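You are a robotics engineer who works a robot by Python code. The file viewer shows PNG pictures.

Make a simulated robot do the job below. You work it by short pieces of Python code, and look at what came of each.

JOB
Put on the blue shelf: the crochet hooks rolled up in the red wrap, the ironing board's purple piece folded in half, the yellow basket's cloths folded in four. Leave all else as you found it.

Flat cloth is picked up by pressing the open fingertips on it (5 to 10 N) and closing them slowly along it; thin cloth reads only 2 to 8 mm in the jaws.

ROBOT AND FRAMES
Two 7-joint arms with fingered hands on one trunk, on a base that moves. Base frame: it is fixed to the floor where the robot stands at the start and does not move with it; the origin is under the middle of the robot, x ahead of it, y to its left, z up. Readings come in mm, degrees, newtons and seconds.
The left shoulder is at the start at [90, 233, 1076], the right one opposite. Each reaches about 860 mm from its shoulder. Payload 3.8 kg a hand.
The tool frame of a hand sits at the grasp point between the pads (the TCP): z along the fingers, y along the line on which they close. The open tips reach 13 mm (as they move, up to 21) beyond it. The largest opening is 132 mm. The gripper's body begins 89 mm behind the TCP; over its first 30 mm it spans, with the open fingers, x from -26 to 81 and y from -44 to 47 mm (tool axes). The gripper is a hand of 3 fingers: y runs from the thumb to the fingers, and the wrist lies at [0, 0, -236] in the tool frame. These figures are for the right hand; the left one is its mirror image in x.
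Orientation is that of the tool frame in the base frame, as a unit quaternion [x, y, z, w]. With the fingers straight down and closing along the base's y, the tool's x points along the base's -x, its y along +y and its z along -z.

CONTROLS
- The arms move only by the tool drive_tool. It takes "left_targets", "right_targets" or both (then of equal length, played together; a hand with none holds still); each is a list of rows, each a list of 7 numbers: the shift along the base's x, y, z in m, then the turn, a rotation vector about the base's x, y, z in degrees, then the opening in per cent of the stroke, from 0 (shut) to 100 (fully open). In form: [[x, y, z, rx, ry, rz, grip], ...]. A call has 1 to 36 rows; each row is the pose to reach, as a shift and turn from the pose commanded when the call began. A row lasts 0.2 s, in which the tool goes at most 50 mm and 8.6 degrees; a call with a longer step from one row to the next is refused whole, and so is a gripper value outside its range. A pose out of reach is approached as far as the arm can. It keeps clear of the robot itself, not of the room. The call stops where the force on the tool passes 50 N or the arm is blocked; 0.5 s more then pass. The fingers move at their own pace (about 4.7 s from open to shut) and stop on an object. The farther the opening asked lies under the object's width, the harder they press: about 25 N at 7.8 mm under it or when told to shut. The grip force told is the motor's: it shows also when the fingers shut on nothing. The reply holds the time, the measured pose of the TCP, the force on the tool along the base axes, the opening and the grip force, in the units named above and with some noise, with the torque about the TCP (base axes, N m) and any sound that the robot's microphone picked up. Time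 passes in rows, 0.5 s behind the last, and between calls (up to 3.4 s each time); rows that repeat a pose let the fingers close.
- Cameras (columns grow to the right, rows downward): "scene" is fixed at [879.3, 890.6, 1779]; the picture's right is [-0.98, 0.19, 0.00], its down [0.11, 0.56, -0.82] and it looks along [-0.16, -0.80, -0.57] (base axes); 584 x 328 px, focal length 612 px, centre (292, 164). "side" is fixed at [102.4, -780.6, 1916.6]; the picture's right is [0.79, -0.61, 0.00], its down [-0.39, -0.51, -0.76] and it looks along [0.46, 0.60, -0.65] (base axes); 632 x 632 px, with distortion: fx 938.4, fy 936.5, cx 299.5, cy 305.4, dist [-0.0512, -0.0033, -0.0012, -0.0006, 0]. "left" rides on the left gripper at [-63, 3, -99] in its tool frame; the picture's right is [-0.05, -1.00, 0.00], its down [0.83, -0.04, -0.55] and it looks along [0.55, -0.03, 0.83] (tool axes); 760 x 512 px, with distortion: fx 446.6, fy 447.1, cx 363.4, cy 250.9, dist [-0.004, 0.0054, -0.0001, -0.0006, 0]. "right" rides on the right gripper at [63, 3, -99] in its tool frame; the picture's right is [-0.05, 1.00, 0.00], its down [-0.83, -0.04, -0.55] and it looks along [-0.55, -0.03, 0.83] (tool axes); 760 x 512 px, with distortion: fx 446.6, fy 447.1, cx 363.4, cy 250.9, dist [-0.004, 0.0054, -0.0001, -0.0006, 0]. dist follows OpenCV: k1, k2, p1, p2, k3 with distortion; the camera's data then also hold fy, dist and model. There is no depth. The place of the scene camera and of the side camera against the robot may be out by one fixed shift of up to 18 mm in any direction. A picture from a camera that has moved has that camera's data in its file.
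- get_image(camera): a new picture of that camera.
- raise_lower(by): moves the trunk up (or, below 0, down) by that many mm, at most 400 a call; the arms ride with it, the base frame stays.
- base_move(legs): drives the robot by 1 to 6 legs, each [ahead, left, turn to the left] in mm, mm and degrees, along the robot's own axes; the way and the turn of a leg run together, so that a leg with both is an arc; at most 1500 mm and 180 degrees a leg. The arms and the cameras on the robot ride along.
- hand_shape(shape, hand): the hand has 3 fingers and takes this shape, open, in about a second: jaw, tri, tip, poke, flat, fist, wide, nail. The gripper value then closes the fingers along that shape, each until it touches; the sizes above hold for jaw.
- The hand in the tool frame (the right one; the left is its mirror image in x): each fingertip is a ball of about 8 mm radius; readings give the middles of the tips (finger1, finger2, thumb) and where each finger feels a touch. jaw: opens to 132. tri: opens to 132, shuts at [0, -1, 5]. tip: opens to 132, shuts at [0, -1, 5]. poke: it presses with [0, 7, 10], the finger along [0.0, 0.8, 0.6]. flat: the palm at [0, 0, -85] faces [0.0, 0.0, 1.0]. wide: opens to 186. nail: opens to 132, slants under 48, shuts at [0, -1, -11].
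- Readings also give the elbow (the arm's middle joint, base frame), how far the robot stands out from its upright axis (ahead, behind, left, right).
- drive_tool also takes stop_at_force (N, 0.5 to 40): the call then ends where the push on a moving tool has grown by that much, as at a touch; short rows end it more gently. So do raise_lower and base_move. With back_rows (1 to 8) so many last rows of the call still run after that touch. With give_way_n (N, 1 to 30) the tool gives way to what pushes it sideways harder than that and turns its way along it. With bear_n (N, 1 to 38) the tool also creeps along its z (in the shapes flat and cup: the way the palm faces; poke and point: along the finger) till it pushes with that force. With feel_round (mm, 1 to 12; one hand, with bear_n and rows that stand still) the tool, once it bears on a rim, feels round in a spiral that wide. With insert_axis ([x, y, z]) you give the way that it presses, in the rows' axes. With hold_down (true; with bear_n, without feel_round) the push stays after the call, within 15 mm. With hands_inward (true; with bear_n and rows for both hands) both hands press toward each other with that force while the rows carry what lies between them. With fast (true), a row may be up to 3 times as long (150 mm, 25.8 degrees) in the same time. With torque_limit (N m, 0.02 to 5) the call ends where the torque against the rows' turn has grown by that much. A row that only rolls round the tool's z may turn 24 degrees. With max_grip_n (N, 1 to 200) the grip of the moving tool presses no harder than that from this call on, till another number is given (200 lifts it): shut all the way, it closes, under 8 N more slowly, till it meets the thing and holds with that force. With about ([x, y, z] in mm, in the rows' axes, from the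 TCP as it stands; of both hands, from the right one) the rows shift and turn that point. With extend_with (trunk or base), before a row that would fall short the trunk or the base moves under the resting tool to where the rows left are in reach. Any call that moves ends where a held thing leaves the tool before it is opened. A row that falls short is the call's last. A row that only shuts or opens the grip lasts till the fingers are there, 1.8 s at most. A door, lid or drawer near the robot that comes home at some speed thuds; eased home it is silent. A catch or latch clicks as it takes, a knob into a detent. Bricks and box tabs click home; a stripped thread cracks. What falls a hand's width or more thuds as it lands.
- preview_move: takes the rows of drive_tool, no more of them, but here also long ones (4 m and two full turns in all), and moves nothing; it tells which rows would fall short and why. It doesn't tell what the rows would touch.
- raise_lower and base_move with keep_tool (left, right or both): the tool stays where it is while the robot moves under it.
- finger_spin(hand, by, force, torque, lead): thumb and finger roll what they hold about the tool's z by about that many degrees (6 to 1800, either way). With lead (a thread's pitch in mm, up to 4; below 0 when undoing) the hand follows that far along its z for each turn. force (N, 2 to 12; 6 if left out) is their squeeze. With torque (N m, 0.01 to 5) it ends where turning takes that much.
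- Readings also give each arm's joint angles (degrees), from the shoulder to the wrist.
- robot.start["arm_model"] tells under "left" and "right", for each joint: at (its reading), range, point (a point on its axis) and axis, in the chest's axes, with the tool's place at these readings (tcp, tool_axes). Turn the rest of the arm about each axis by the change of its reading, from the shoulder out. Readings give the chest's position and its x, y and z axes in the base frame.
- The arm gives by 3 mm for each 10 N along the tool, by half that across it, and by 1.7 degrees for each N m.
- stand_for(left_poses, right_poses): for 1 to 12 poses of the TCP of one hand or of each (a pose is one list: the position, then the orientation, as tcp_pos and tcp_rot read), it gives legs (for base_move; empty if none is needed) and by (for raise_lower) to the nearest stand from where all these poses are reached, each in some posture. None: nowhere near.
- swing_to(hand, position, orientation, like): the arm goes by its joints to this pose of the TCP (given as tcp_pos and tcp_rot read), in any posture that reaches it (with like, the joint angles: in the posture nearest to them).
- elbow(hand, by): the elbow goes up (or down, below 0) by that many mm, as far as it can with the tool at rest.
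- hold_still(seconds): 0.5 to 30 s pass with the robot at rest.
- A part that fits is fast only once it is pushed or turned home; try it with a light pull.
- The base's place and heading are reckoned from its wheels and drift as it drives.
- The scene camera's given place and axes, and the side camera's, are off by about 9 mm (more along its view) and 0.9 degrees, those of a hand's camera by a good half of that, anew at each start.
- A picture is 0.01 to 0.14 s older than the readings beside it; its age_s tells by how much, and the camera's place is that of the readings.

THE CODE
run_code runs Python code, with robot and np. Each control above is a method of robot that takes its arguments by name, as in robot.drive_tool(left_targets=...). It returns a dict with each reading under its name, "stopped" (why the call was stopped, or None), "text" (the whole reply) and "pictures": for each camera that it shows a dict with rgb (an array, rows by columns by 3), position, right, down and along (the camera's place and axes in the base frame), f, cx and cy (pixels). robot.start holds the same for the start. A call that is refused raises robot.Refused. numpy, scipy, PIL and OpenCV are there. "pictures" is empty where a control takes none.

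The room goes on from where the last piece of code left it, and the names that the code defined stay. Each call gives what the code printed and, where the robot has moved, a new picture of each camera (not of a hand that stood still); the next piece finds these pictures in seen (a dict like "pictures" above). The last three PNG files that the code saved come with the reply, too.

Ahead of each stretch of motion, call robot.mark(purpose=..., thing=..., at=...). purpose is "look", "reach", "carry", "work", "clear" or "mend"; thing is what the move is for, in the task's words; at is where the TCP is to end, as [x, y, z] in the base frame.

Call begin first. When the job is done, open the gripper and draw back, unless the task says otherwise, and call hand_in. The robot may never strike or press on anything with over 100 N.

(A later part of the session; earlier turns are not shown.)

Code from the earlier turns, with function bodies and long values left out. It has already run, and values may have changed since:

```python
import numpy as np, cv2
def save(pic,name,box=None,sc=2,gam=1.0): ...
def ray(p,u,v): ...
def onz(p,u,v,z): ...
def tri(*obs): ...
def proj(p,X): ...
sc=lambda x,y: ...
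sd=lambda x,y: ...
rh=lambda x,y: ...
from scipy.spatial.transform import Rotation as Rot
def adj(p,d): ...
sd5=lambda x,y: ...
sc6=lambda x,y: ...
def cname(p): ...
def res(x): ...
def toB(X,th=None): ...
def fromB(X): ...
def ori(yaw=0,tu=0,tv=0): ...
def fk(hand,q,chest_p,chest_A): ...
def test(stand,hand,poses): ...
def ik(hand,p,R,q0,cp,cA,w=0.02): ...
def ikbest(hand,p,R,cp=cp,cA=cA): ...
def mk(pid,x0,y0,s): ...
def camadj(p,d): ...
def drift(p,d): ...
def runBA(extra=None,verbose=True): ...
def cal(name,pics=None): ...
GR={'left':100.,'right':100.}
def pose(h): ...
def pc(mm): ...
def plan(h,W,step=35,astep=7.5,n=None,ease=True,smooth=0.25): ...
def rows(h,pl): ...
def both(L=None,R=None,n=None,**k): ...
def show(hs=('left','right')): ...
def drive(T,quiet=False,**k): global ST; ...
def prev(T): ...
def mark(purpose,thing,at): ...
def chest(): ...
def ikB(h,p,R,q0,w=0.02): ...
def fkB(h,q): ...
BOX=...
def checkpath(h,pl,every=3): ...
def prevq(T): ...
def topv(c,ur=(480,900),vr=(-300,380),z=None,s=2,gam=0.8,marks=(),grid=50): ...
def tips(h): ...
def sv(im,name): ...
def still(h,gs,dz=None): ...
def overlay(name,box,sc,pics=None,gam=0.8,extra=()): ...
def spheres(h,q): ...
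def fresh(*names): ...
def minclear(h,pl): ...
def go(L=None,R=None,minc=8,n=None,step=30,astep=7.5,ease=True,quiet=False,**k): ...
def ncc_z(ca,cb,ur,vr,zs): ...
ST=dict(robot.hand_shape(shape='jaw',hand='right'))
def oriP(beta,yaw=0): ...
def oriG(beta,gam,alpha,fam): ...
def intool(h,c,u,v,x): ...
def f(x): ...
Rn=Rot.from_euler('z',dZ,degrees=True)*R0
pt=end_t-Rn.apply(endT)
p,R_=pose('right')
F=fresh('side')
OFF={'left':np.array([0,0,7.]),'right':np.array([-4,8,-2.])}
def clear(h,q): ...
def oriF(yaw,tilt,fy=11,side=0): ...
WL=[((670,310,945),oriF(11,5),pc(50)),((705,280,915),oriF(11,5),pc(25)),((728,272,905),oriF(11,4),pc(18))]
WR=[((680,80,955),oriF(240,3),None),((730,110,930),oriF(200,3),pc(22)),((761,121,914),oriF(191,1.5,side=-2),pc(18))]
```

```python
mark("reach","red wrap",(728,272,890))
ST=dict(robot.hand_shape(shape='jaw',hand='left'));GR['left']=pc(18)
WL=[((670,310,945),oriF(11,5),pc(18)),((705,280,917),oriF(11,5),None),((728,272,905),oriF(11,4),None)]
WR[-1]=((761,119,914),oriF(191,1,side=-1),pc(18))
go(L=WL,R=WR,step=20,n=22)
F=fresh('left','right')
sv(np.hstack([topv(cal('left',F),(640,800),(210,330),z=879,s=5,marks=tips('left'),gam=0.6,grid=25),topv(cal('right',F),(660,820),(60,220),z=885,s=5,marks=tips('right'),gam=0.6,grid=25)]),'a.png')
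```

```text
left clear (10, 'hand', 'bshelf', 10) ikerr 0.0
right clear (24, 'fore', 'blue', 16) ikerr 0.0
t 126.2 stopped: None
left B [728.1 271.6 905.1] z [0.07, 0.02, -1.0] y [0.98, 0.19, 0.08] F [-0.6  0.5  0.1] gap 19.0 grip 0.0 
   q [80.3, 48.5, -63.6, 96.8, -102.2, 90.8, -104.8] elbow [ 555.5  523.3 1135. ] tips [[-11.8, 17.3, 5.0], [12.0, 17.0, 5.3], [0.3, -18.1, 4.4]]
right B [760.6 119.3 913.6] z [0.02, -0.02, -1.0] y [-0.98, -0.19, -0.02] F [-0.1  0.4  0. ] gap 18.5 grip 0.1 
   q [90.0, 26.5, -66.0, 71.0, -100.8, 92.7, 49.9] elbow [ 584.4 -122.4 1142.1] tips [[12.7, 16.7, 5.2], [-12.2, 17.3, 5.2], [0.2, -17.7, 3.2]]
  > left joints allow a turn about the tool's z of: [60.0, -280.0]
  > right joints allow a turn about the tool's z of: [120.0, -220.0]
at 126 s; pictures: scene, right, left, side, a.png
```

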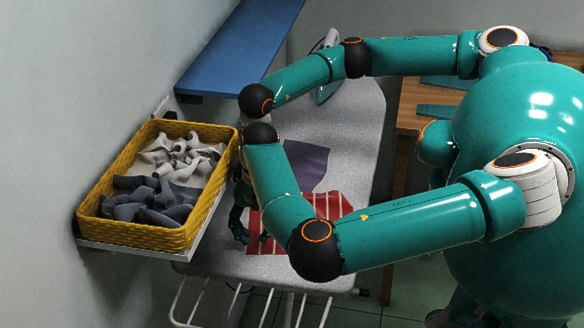

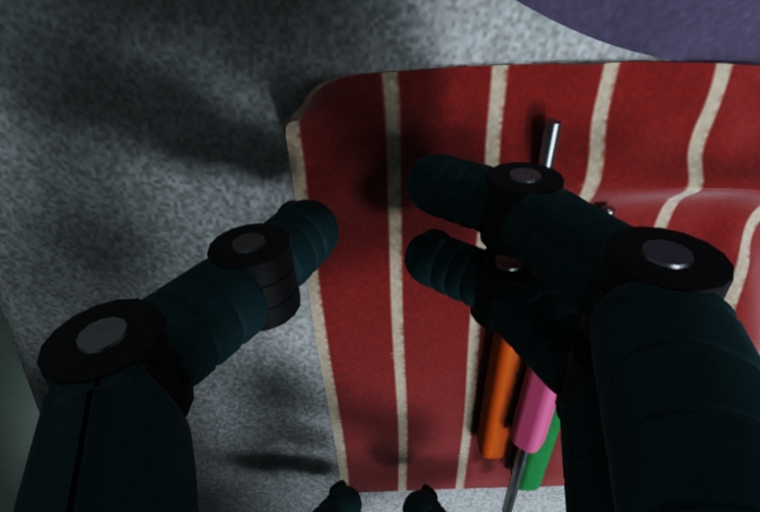

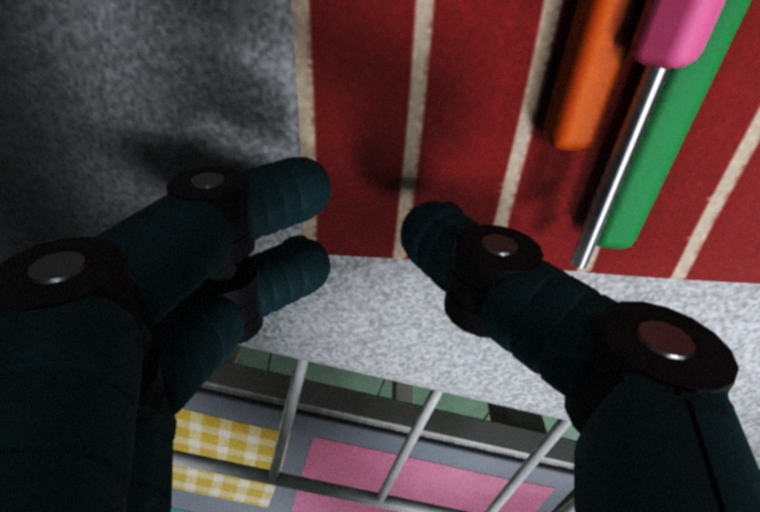

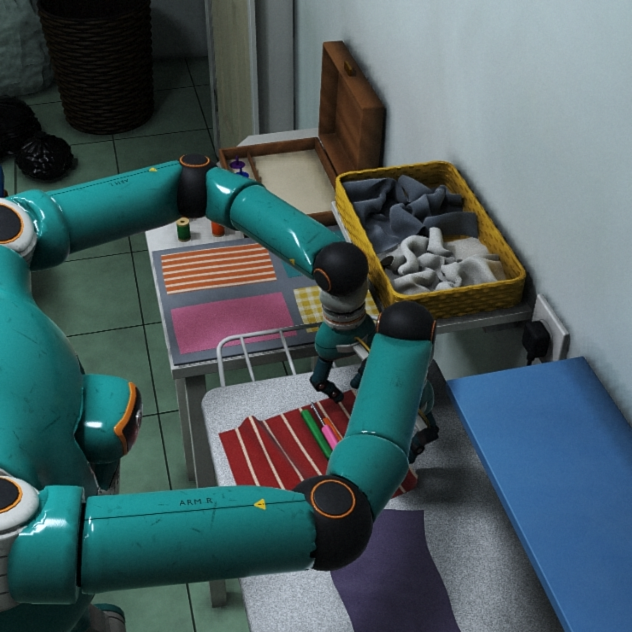

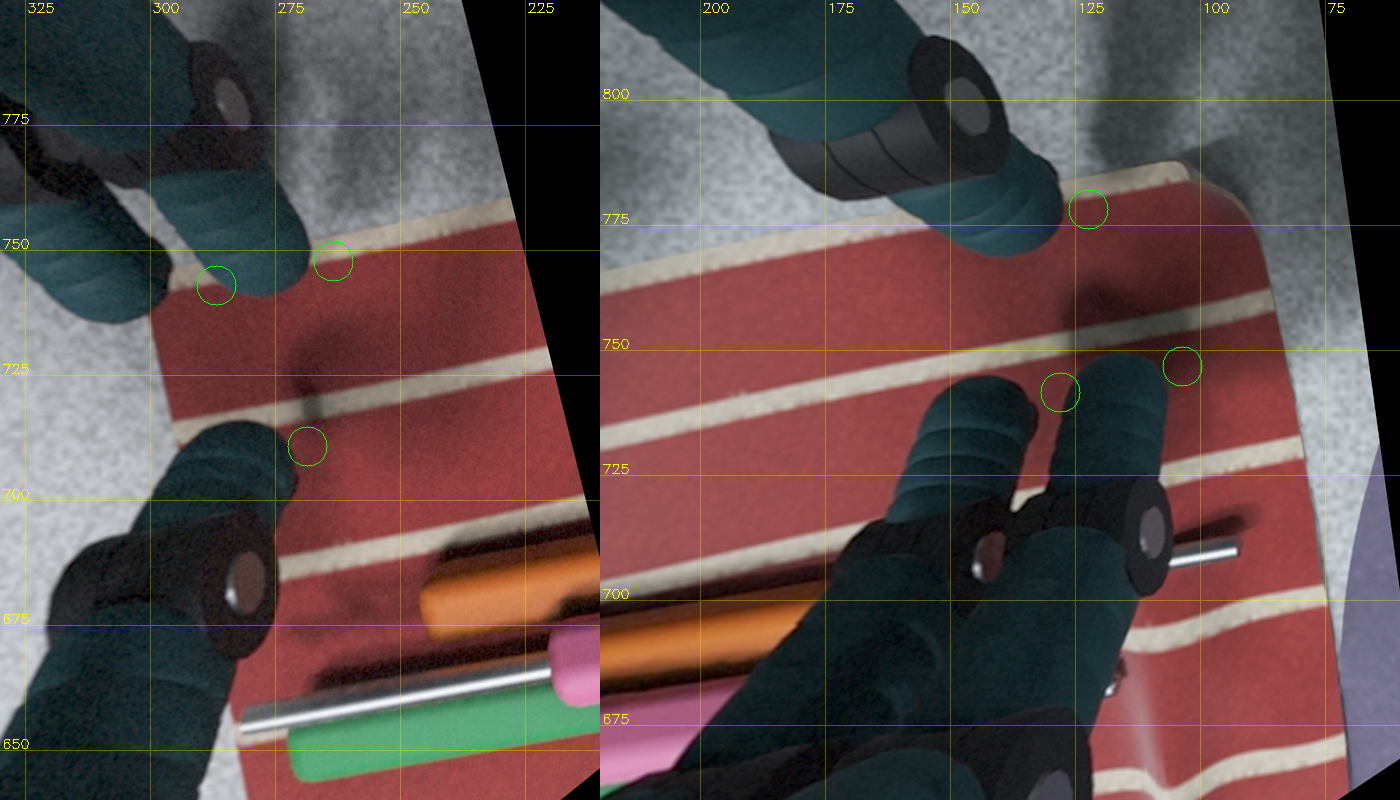

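```python
nF=np.array([np.cos(np.radians(11)),np.sin(np.radians(11)),0]);eF=np.array([-nF[1],nF[0],0])
def pinch(hands,g0,shift=None,bear=6,pre=5,nclose=6,post=3,maxg=200,dz=0):
    T={}
    for h in hands:
        sh=np.zeros(3) if shift is None else np.array(shift[h] if isinstance(shift,dict) else shift,float)
        g=g0[h] if isinstance(g0,dict) else g0
        rw=[[0,0,0,0,0,0,pc(g)]]*pre
        for i in range(1,nclose+1):
            a=i/nclose;rw.append([float(x) for x in fromB(sh*a+[0,0,dz*a])/1000]+[0,0,0,pc(g*(1-a))])
        rw+=[rw[-1]]*post;T[h+'_targets']=rw
    return drive(T,bear_n=bear,max_grip_n=maxg)
go(L=[((728,271,893),oriF(11,3.5),None)],R=[((762,119,902),oriF(191,-1,side=-1),None)],step=6,ease=False,minc=5,quiet=True)
pinch(['left','right'],18,shift=-8*nF,dz=-1.5)
```

```text
t 130.6 stopped: None
left B [720.3 269.  887. ] z [0.06, 0.01, -1.0] y [0.98, 0.19, 0.06] F [ 0.3 -0.7  6.9] gap 1.8 grip 25.0 
   q [78.5, 48.0, -64.4, 97.1, -103.0, 89.5, -104.3] elbow [ 554.2  523.8 1124.8] tips [[-11.4, 2.7, 1.6], [11.4, 0.3, 2.0], [0.1, 0.9, -0.9]]
right B [754.  117.4 893.8] z [-0.01, -0.02, -1.0] y [-0.98, -0.19, 0.02] F [-0.6  0.2  7.2] gap 0.3 grip 25.0 
   q [88.3, 25.7, -66.6, 69.8, -100.5, 92.0, 48.7] elbow [ 582.8 -121.  1130.9] tips [[11.9, 0.5, 2.3], [-11.9, 0.3, 1.2], [0.0, 1.3, -1.5]]
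  > left_mean force: [0.25, -0.88, 6.21]
  > right_mean force: [0.09, 0.21, 6.81]
  > left joints allow a turn about the tool's z of: [70.0, -290.0]
  > right joints allow a turn about the tool's z of: [130.0, -220.0]
at 131 s; pictures: scene, right, left, side
```

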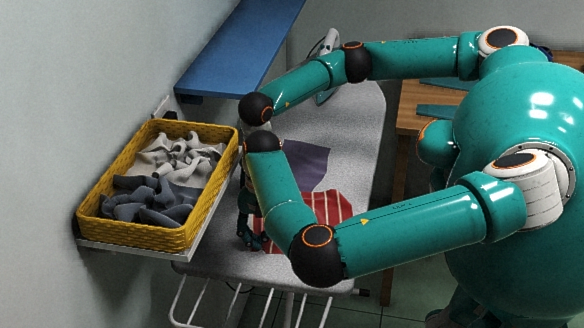

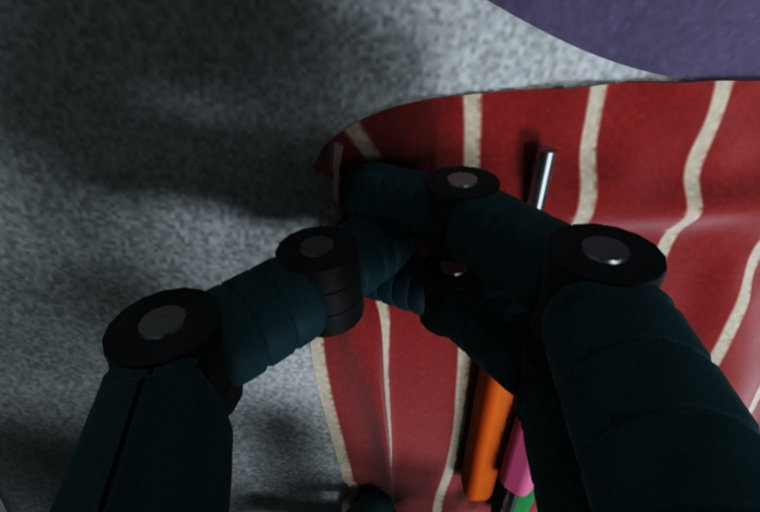

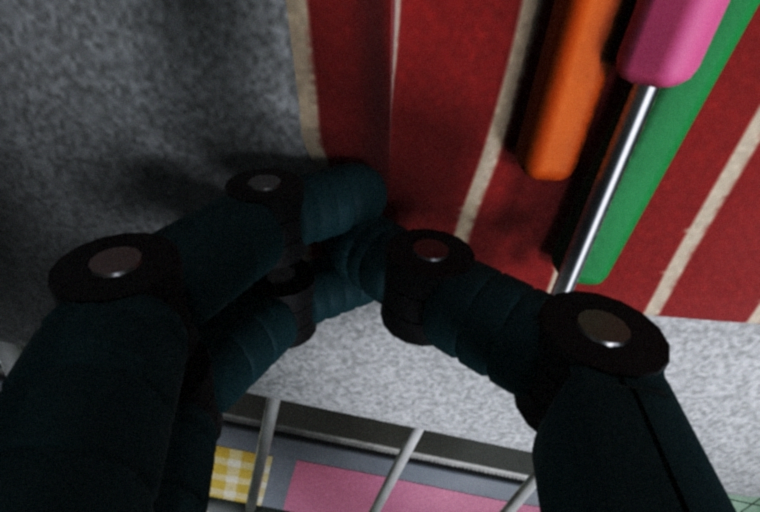

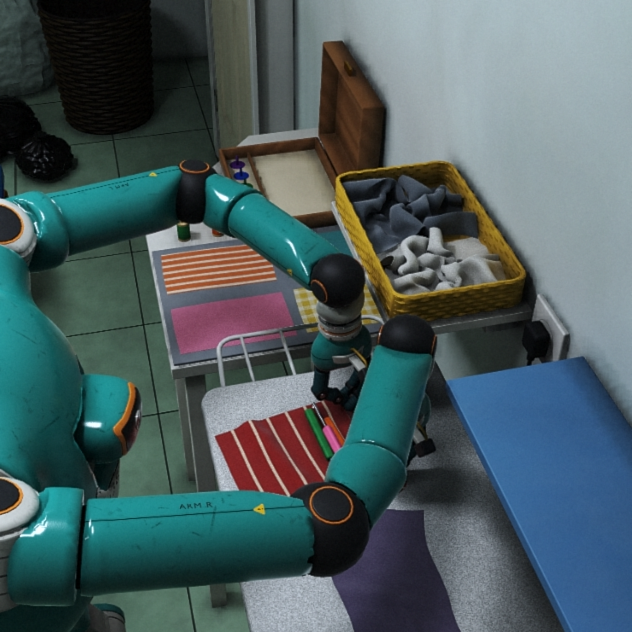

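```python
mark("work","red wrap",(668,259,915))
pl,_=pose('left');pr,_=pose('right')
go(L=[(pl+[0,0,16]-3*nF,oriF(11,7),None)],R=[(pr+[0,0,16]-3*nF,oriF(191,5),None)],step=6,ease=False,minc=5)
```

```text
left clear (22, 'hand', 'bshelf', 0) ikerr 0.0
right clear (24, 'fore', 'blue', 0) ikerr 0.0
t 131.6 stopped: stopped in row 3 (right hand): the held thing left the tool; the commanded pose is now the measured one
left B [717.3 269.4 900.3] z [0.11, 0.02, -0.99] y [0.97, 0.19, 0.12] F [-0.8  0.4  0. ] gap 0.0 grip 25.1 
   q [79.3, 49.6, -64.2, 101.7, -104.9, 89.9, -101.0] elbow [ 551.9  529.6 1132.1] tips [[-12.8, -0.1, 0.9], [12.0, -0.4, 2.1], [0.1, 0.7, -1.9]]
right B [750.8 116.4 907.3] z [0.09, 0.02, -1.0] y [-0.98, -0.19, -0.09] F [ 0.  -0.1  0. ] gap 0.0 grip 24.7 
   q [87.5, 30.2, -66.1, 80.1, -103.7, 89.5, 54.4] elbow [ 580.7 -146.  1135.1] tips [[11.9, 0.5, 2.3], [-11.9, 0.3, 1.2], [0.0, 1.3, -1.5]]
  > left joints allow a turn about the tool's z of: [70.0, -280.0]
  > right joints allow a turn about the tool's z of: [120.0, -220.0]
  > stopped in row 3 (right hand): the held thing left the tool; the commanded pose is now the measured one
at 132 s; pictures: scene, right, left, side
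```

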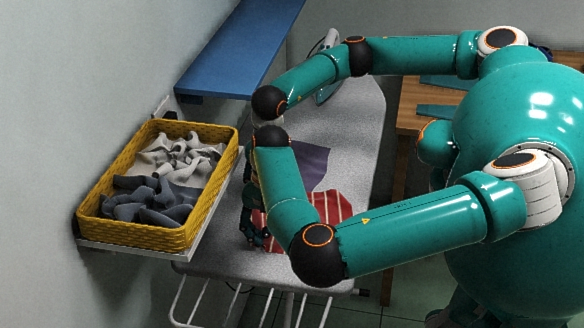

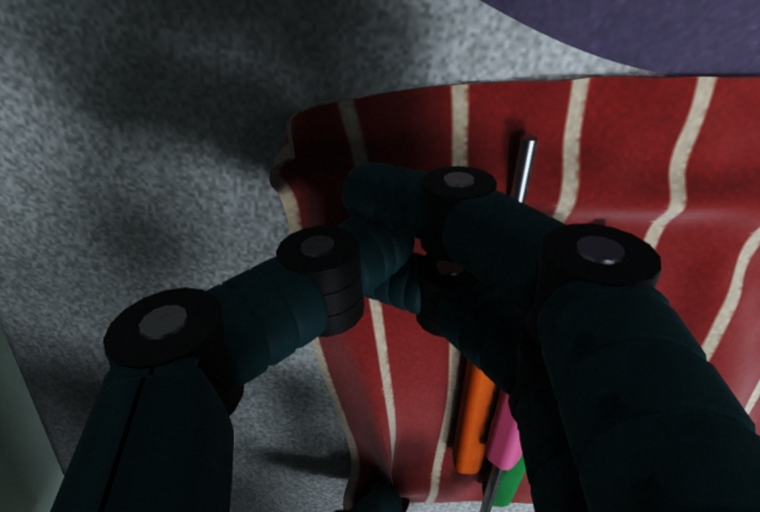

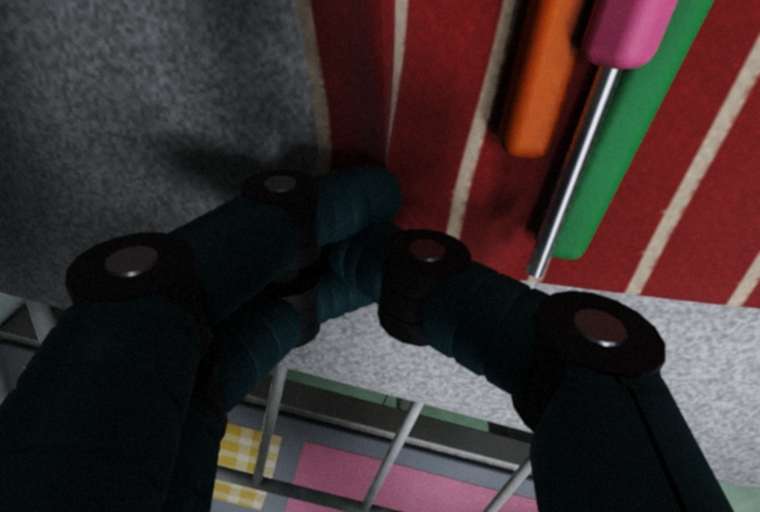

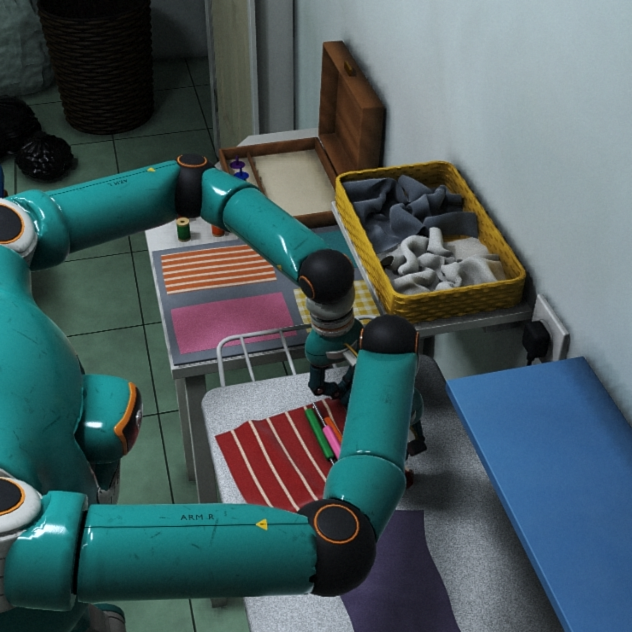

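```python
mark("mend","red wrap",(715,269,890))
pl,_=pose('left');pr,_=pose('right')
go(L=[(pl+[-3,0,3],oriF(11,2),pc(33))],R=[(pr+[-2,-8,3],oriF(191,-1,side=-1),pc(33))],n=6,ease=False,minc=5)
F=fresh('left','right')
sv(np.hstack([topv(cal('left',F),(630,790),(210,330),z=879,s=5,marks=tips('left'),gam=0.6,grid=25),topv(cal('right',F),(650,810),(50,210),z=885,s=5,marks=tips('right'),gam=0.6,grid=25)]),'a.png')
```

```text
left clear (19, 'hand', 'bshelf', 0) ikerr 0.0
right clear (22, 'fore', 'blue', 0) ikerr 0.0
t 133.4 stopped: None
left B [715.1 268.9 903.4] z [0.04, 0.0, -1.0] y [0.98, 0.19, 0.04] F [-0.3  0.5  0.2] gap 32.7 grip 0.0 
   q [79.7, 48.8, -63.2, 97.9, -100.2, 91.3, -103.9] elbow [ 554.   526.2 1132.9] tips [[-11.6, 23.8, 5.1], [11.4, 25.0, 5.3], [-0.4, -26.3, 3.2]]
right B [749.4 108.7 910.2] z [-0.01, -0.02, -1.0] y [-0.98, -0.19, 0.01] F [-0.1  0.1  0.1] gap 32.4 grip 0.0 
   q [88.9, 28.3, -65.9, 73.5, -99.4, 93.6, 50.1] elbow [ 583. -134. 1139.] tips [[12.4, 24.2, 4.9], [-11.6, 25.9, 6.2], [-0.1, -25.5, 4.4]]
  > left joints allow a turn about the tool's z of: [70.0, -280.0]
  > right joints allow a turn about the tool's z of: [120.0, -220.0]
at 133 s; pictures: scene, right, left, side, a.png
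```

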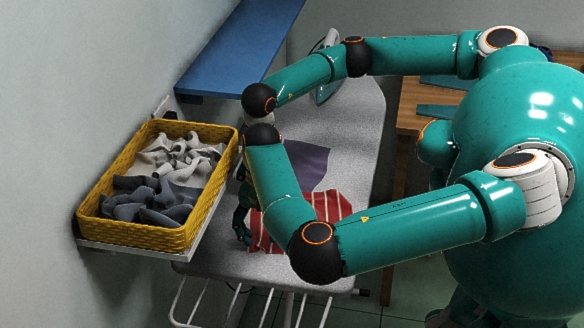

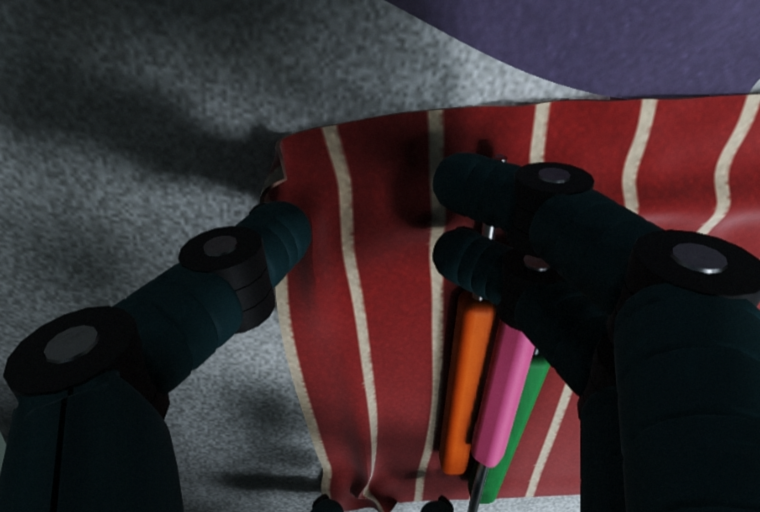

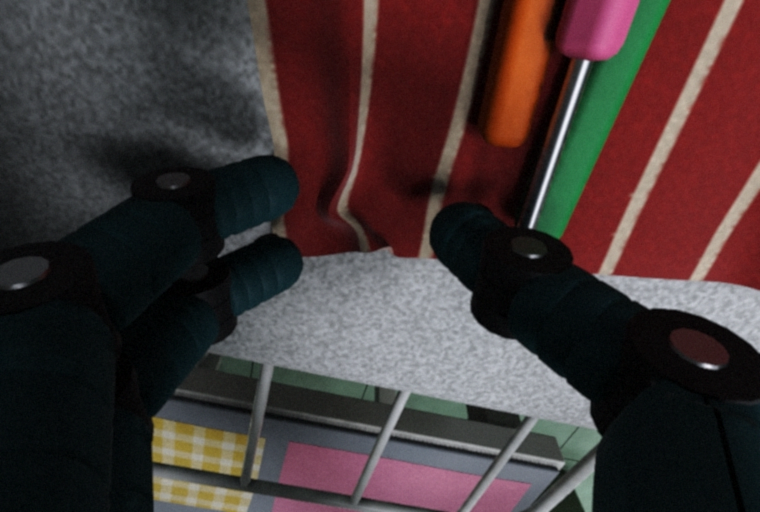

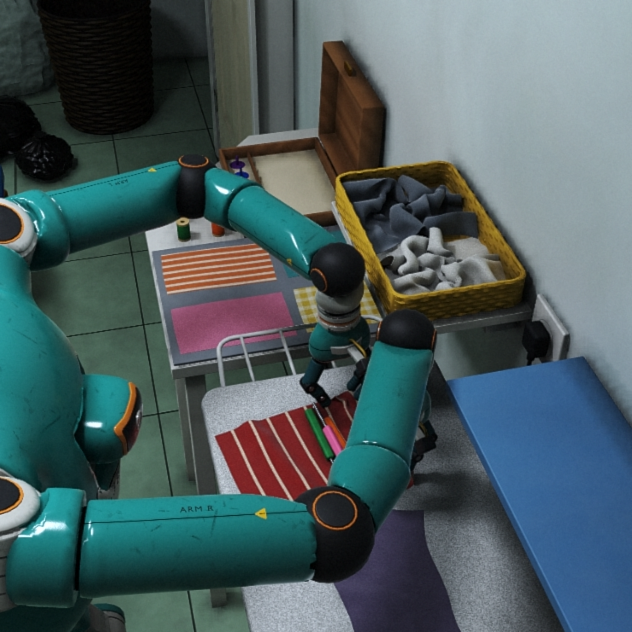

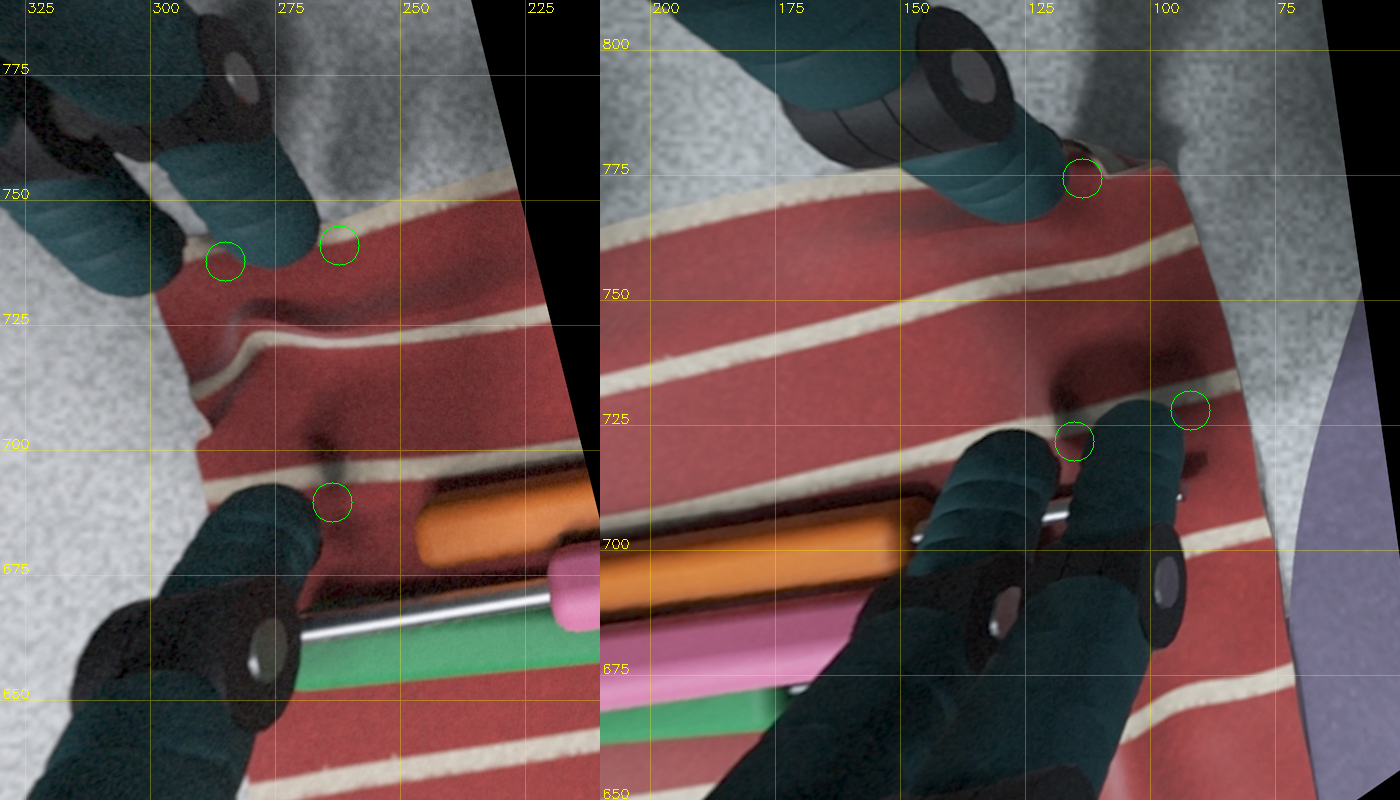

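```python
mark("mend","red wrap",(705,267,888))
go(L=[((714,267,892),oriF(11,1.5),None)],R=[((748,108,901),oriF(191,-1.5,side=0),None)],step=6,ease=False,minc=5,quiet=True)
pinch(['left','right'],33,shift=-8*nF,bear=7,nclose=9,dz=-1)
```

```text
t 140.2 stopped: None
left B [706.5 265.8 887.7] z [0.03, 0.01, -1.0] y [0.98, 0.18, 0.04] F [ 2.6 -0.2  7.7] gap 6.1 grip 25.1 
   q [78.4, 48.2, -64.3, 99.0, -101.7, 90.3, -103.0] elbow [ 552.9  524.3 1125.2] tips [[-12.3, 7.6, 3.0], [11.7, 8.2, 2.7], [0.1, -3.5, 1.2]]
right B [740.4 106.5 895.1] z [-0.02, -0.01, -1.0] y [-0.98, -0.19, 0.03] F [0.3 0.5 6.4] gap 5.3 grip 24.8 
   q [87.0, 29.0, -66.3, 75.6, -99.6, 92.4, 51.0] elbow [ 580.5 -140.7 1130.1] tips [[11.9, 5.9, 3.2], [-11.6, 5.7, 2.8], [-0.1, -5.5, 1.3]]
  > left_mean force: [2.21, -0.71, 5.59]
  > right_mean force: [0.33, 0.2, 5.72]
  > left joints allow a turn about the tool's z of: [70.0, -280.0]
  > right joints allow a turn about the tool's z of: [120.0, -220.0]
at 140 s; pictures: scene, right, left, side
```

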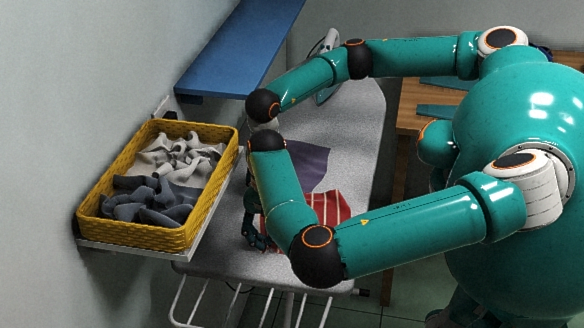

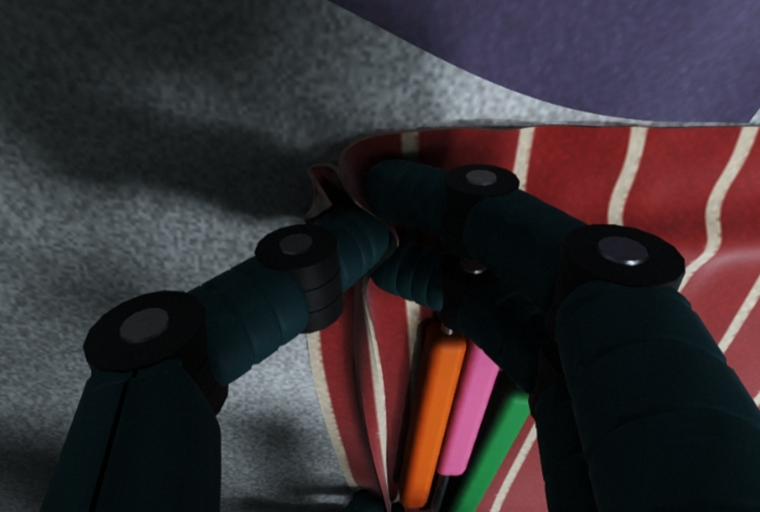

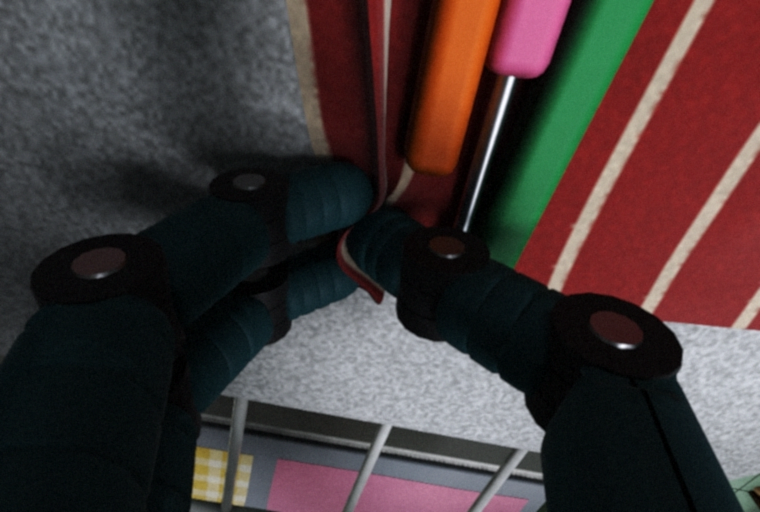

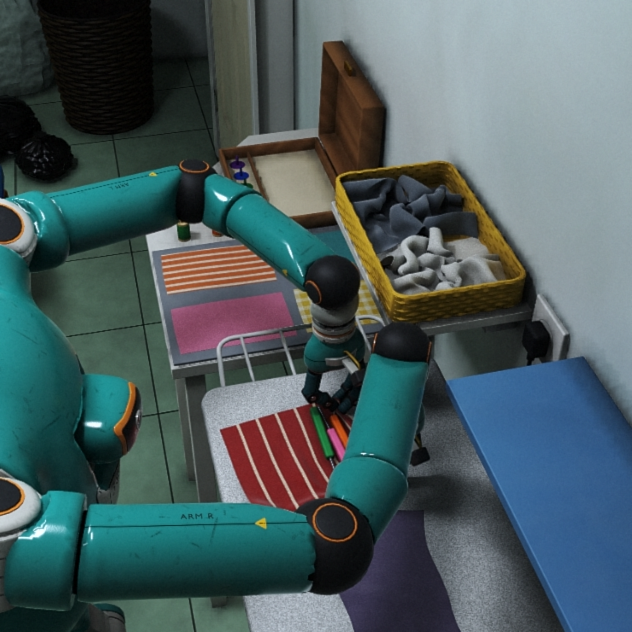

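```python
sv(np.hstack([topv(cal('left'),(610,760),(190,320),z=887,s=5,marks=tips('left'),gam=0.6,grid=25),topv(cal('side'),(610,760),(90,320),z=894,s=5,gam=0.7,grid=25)]),'a.png')
save(seen['side'],'b.png',(280,380,400,490),9,0.7)
```

```text
at 140 s; pictures: a.png, b.png
```

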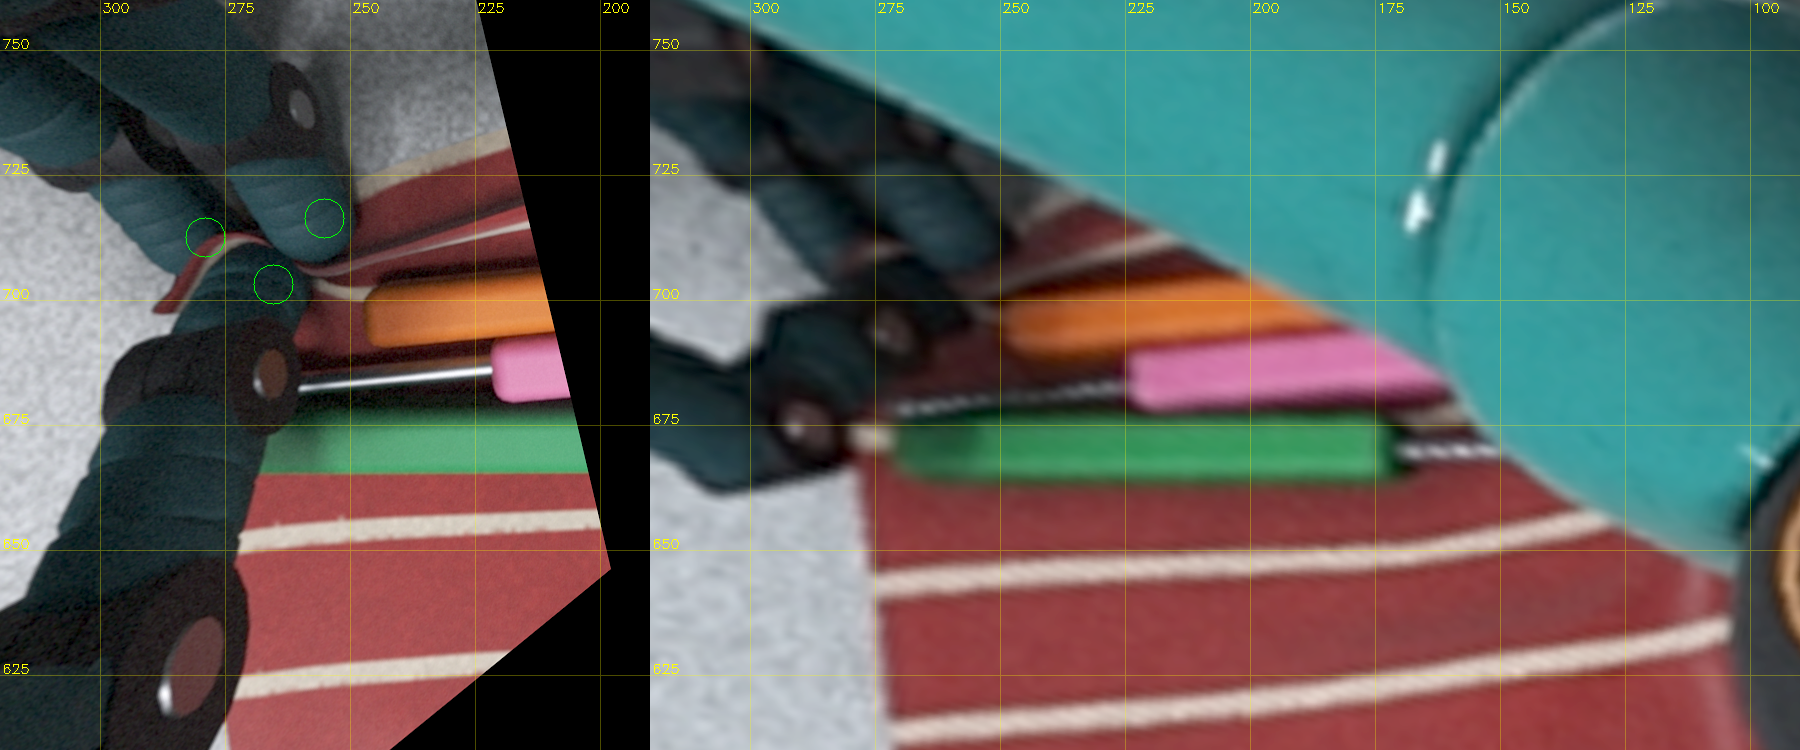

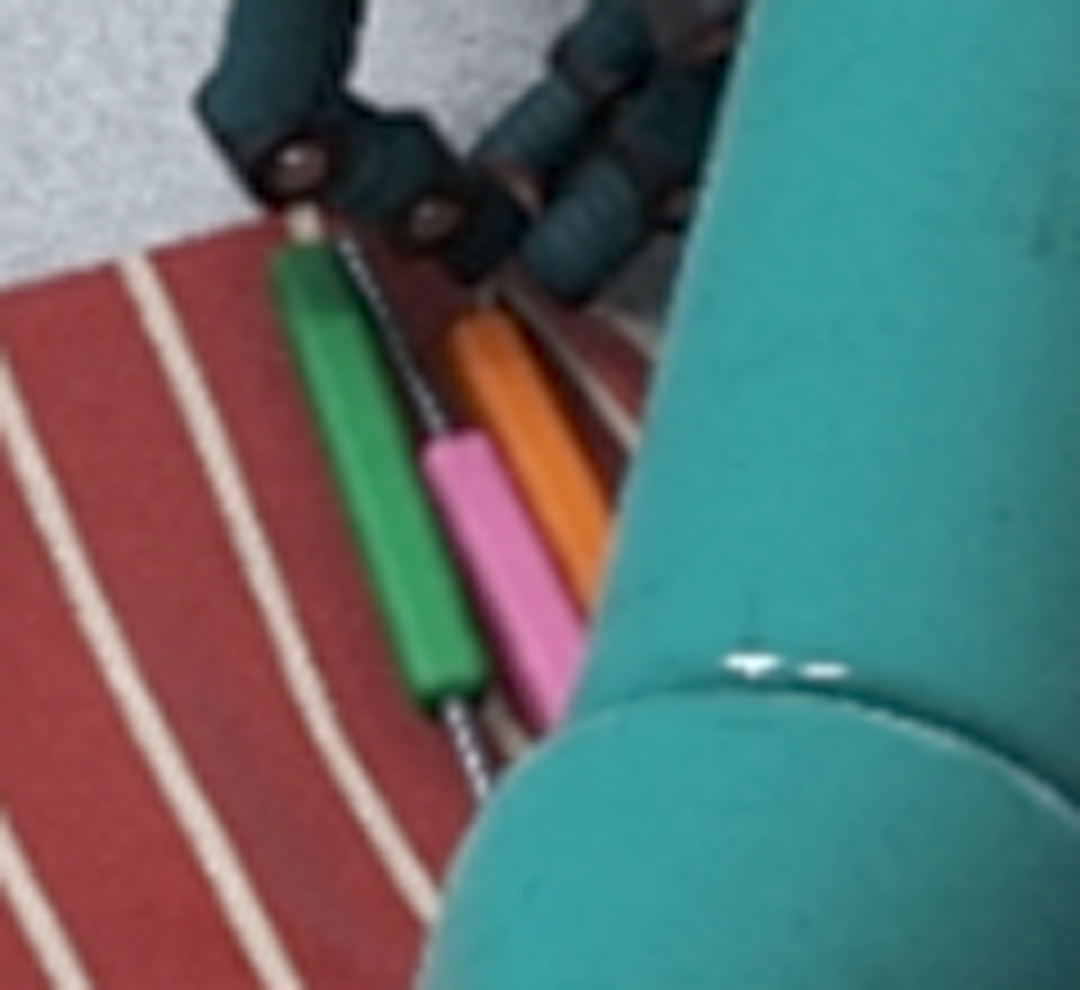

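```python
pl0,_=pose('left');pr0,_=pose('right')
def arcs(L_):
    return dict(L=[(pl0+s*nF+[0,0,z],oriF(11,t),None) for s,z,t in L_],R=[(pr0+s*nF+[0,0,z],oriF(191,t),None) for s,z,t in L_])
mark("work","red wrap",pl0-40*nF+[0,0,30])
go(**arcs([(-2,15,6),(-8,31,14),(-22,40,24)]),step=6,astep=4)
```

```text
left clear (29, 'hand', 'bshelf', 0) ikerr 0.0
right clear (26, 'fore', 'blue', 0) ikerr 0.0
t 142.7 stopped: None
left B [684.  261.5 924.4] z [0.39, 0.07, -0.92] y [0.9, 0.18, 0.4] F [-1.9  0.6  0.6] gap 5.2 grip 24.9 
   q [80.1, 52.2, -67.4, 122.6, -120.8, 93.7, -82.7] elbow [ 546.9  540.4 1141. ] tips [[-12.0, 5.5, 3.1], [12.4, 6.2, 3.5], [0.1, -3.5, 1.2]]
right B [718.2 102.1 931.5] z [0.39, 0.08, -0.92] y [-0.9, -0.18, -0.4] F [-0.2  0.8 -0.1] gap 4.9 grip 24.7 
   q [83.9, 41.2, -67.0, 109.9, -120.3, 85.9, 73.0] elbow [ 564.4 -208.7 1135.9] tips [[11.9, 5.9, 3.2], [-11.6, 5.7, 2.8], [-0.1, -5.5, 1.3]]
  > left joints allow a turn about the tool's z of: [100.0, -270.0]
  > right joints allow a turn about the tool's z of: [130.0, -260.0]
at 143 s; pictures: scene, right, left, side
```

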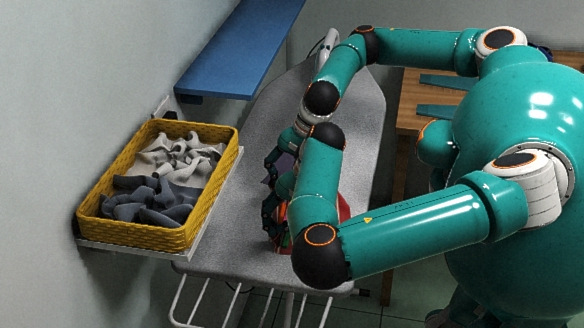

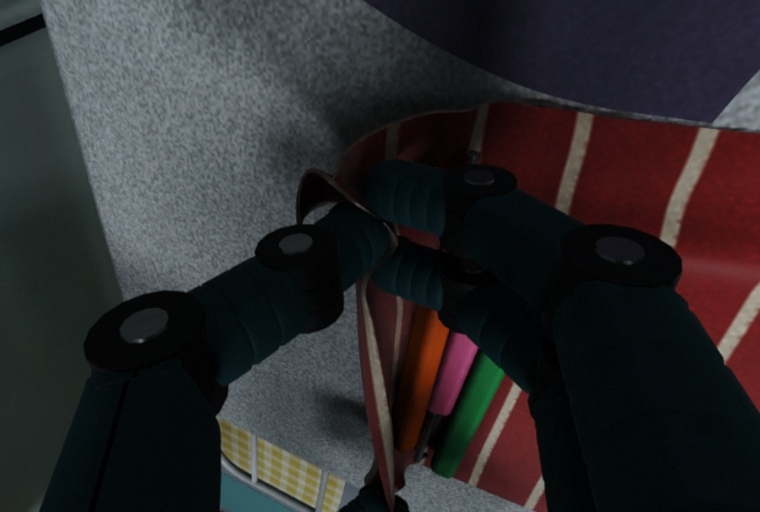

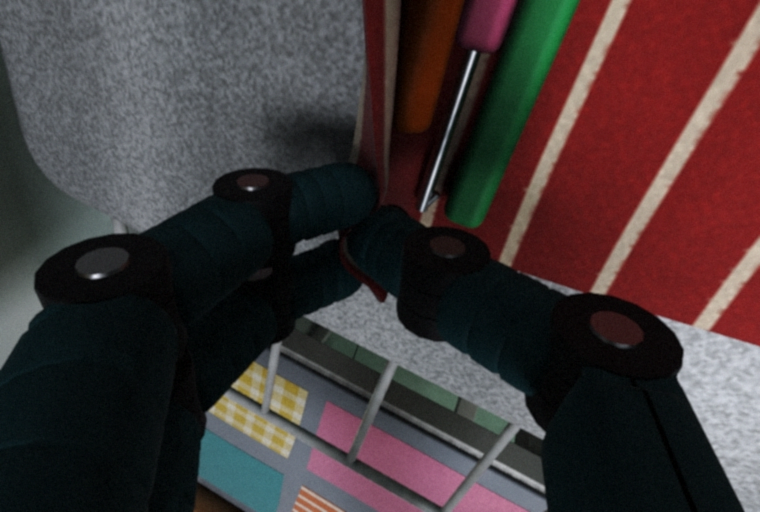

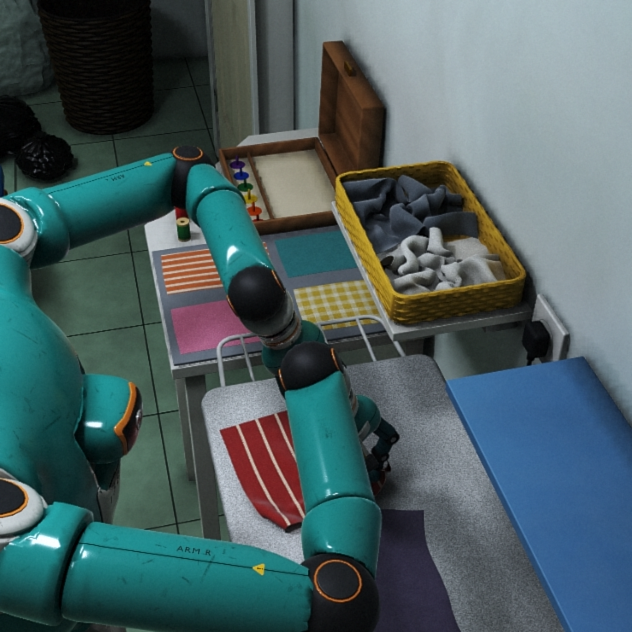

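```python
show()
sv(np.hstack([topv(cal('left'),(590,760),(190,320),z=887,s=5,marks=tips('left'),gam=0.55,grid=25),topv(cal('right'),(590,760),(60,300),z=893,s=5,marks=tips('right'),gam=0.5,grid=25)]),'a.png')
save(seen['right'],'b.png',(280,90,580,512),3,0.5)
save(seen['scene'],'c.png',(245,175,335,275),9,0.7)
```

```text
t 142.7 stopped: None
left B [684.  261.5 924.4] z [0.39, 0.07, -0.92] y [0.9, 0.18, 0.4] F [-1.9  0.6  0.6] gap 5.2 grip 24.9 
   q [80.1, 52.2, -67.4, 122.6, -120.8, 93.7, -82.7] elbow [ 546.9  540.4 1141. ] tips [[-12.0, 5.5, 3.1], [12.4, 6.2, 3.5], [0.1, -3.5, 1.2]]
right B [718.2 102.1 931.5] z [0.39, 0.08, -0.92] y [-0.9, -0.18, -0.4] F [-0.2  0.8 -0.1] gap 4.9 grip 24.7 
   q [83.9, 41.2, -67.0, 109.9, -120.3, 85.9, 73.0] elbow [ 564.4 -208.7 1135.9] tips [[11.9, 5.9, 3.2], [-11.6, 5.7, 2.8], [-0.1, -5.5, 1.3]]
  > left joints allow a turn about the tool's z of: [100.0, -270.0]
  > right joints allow a turn about the tool's z of: [130.0, -260.0]
at 143 s; pictures: a.png, b.png, c.png
```

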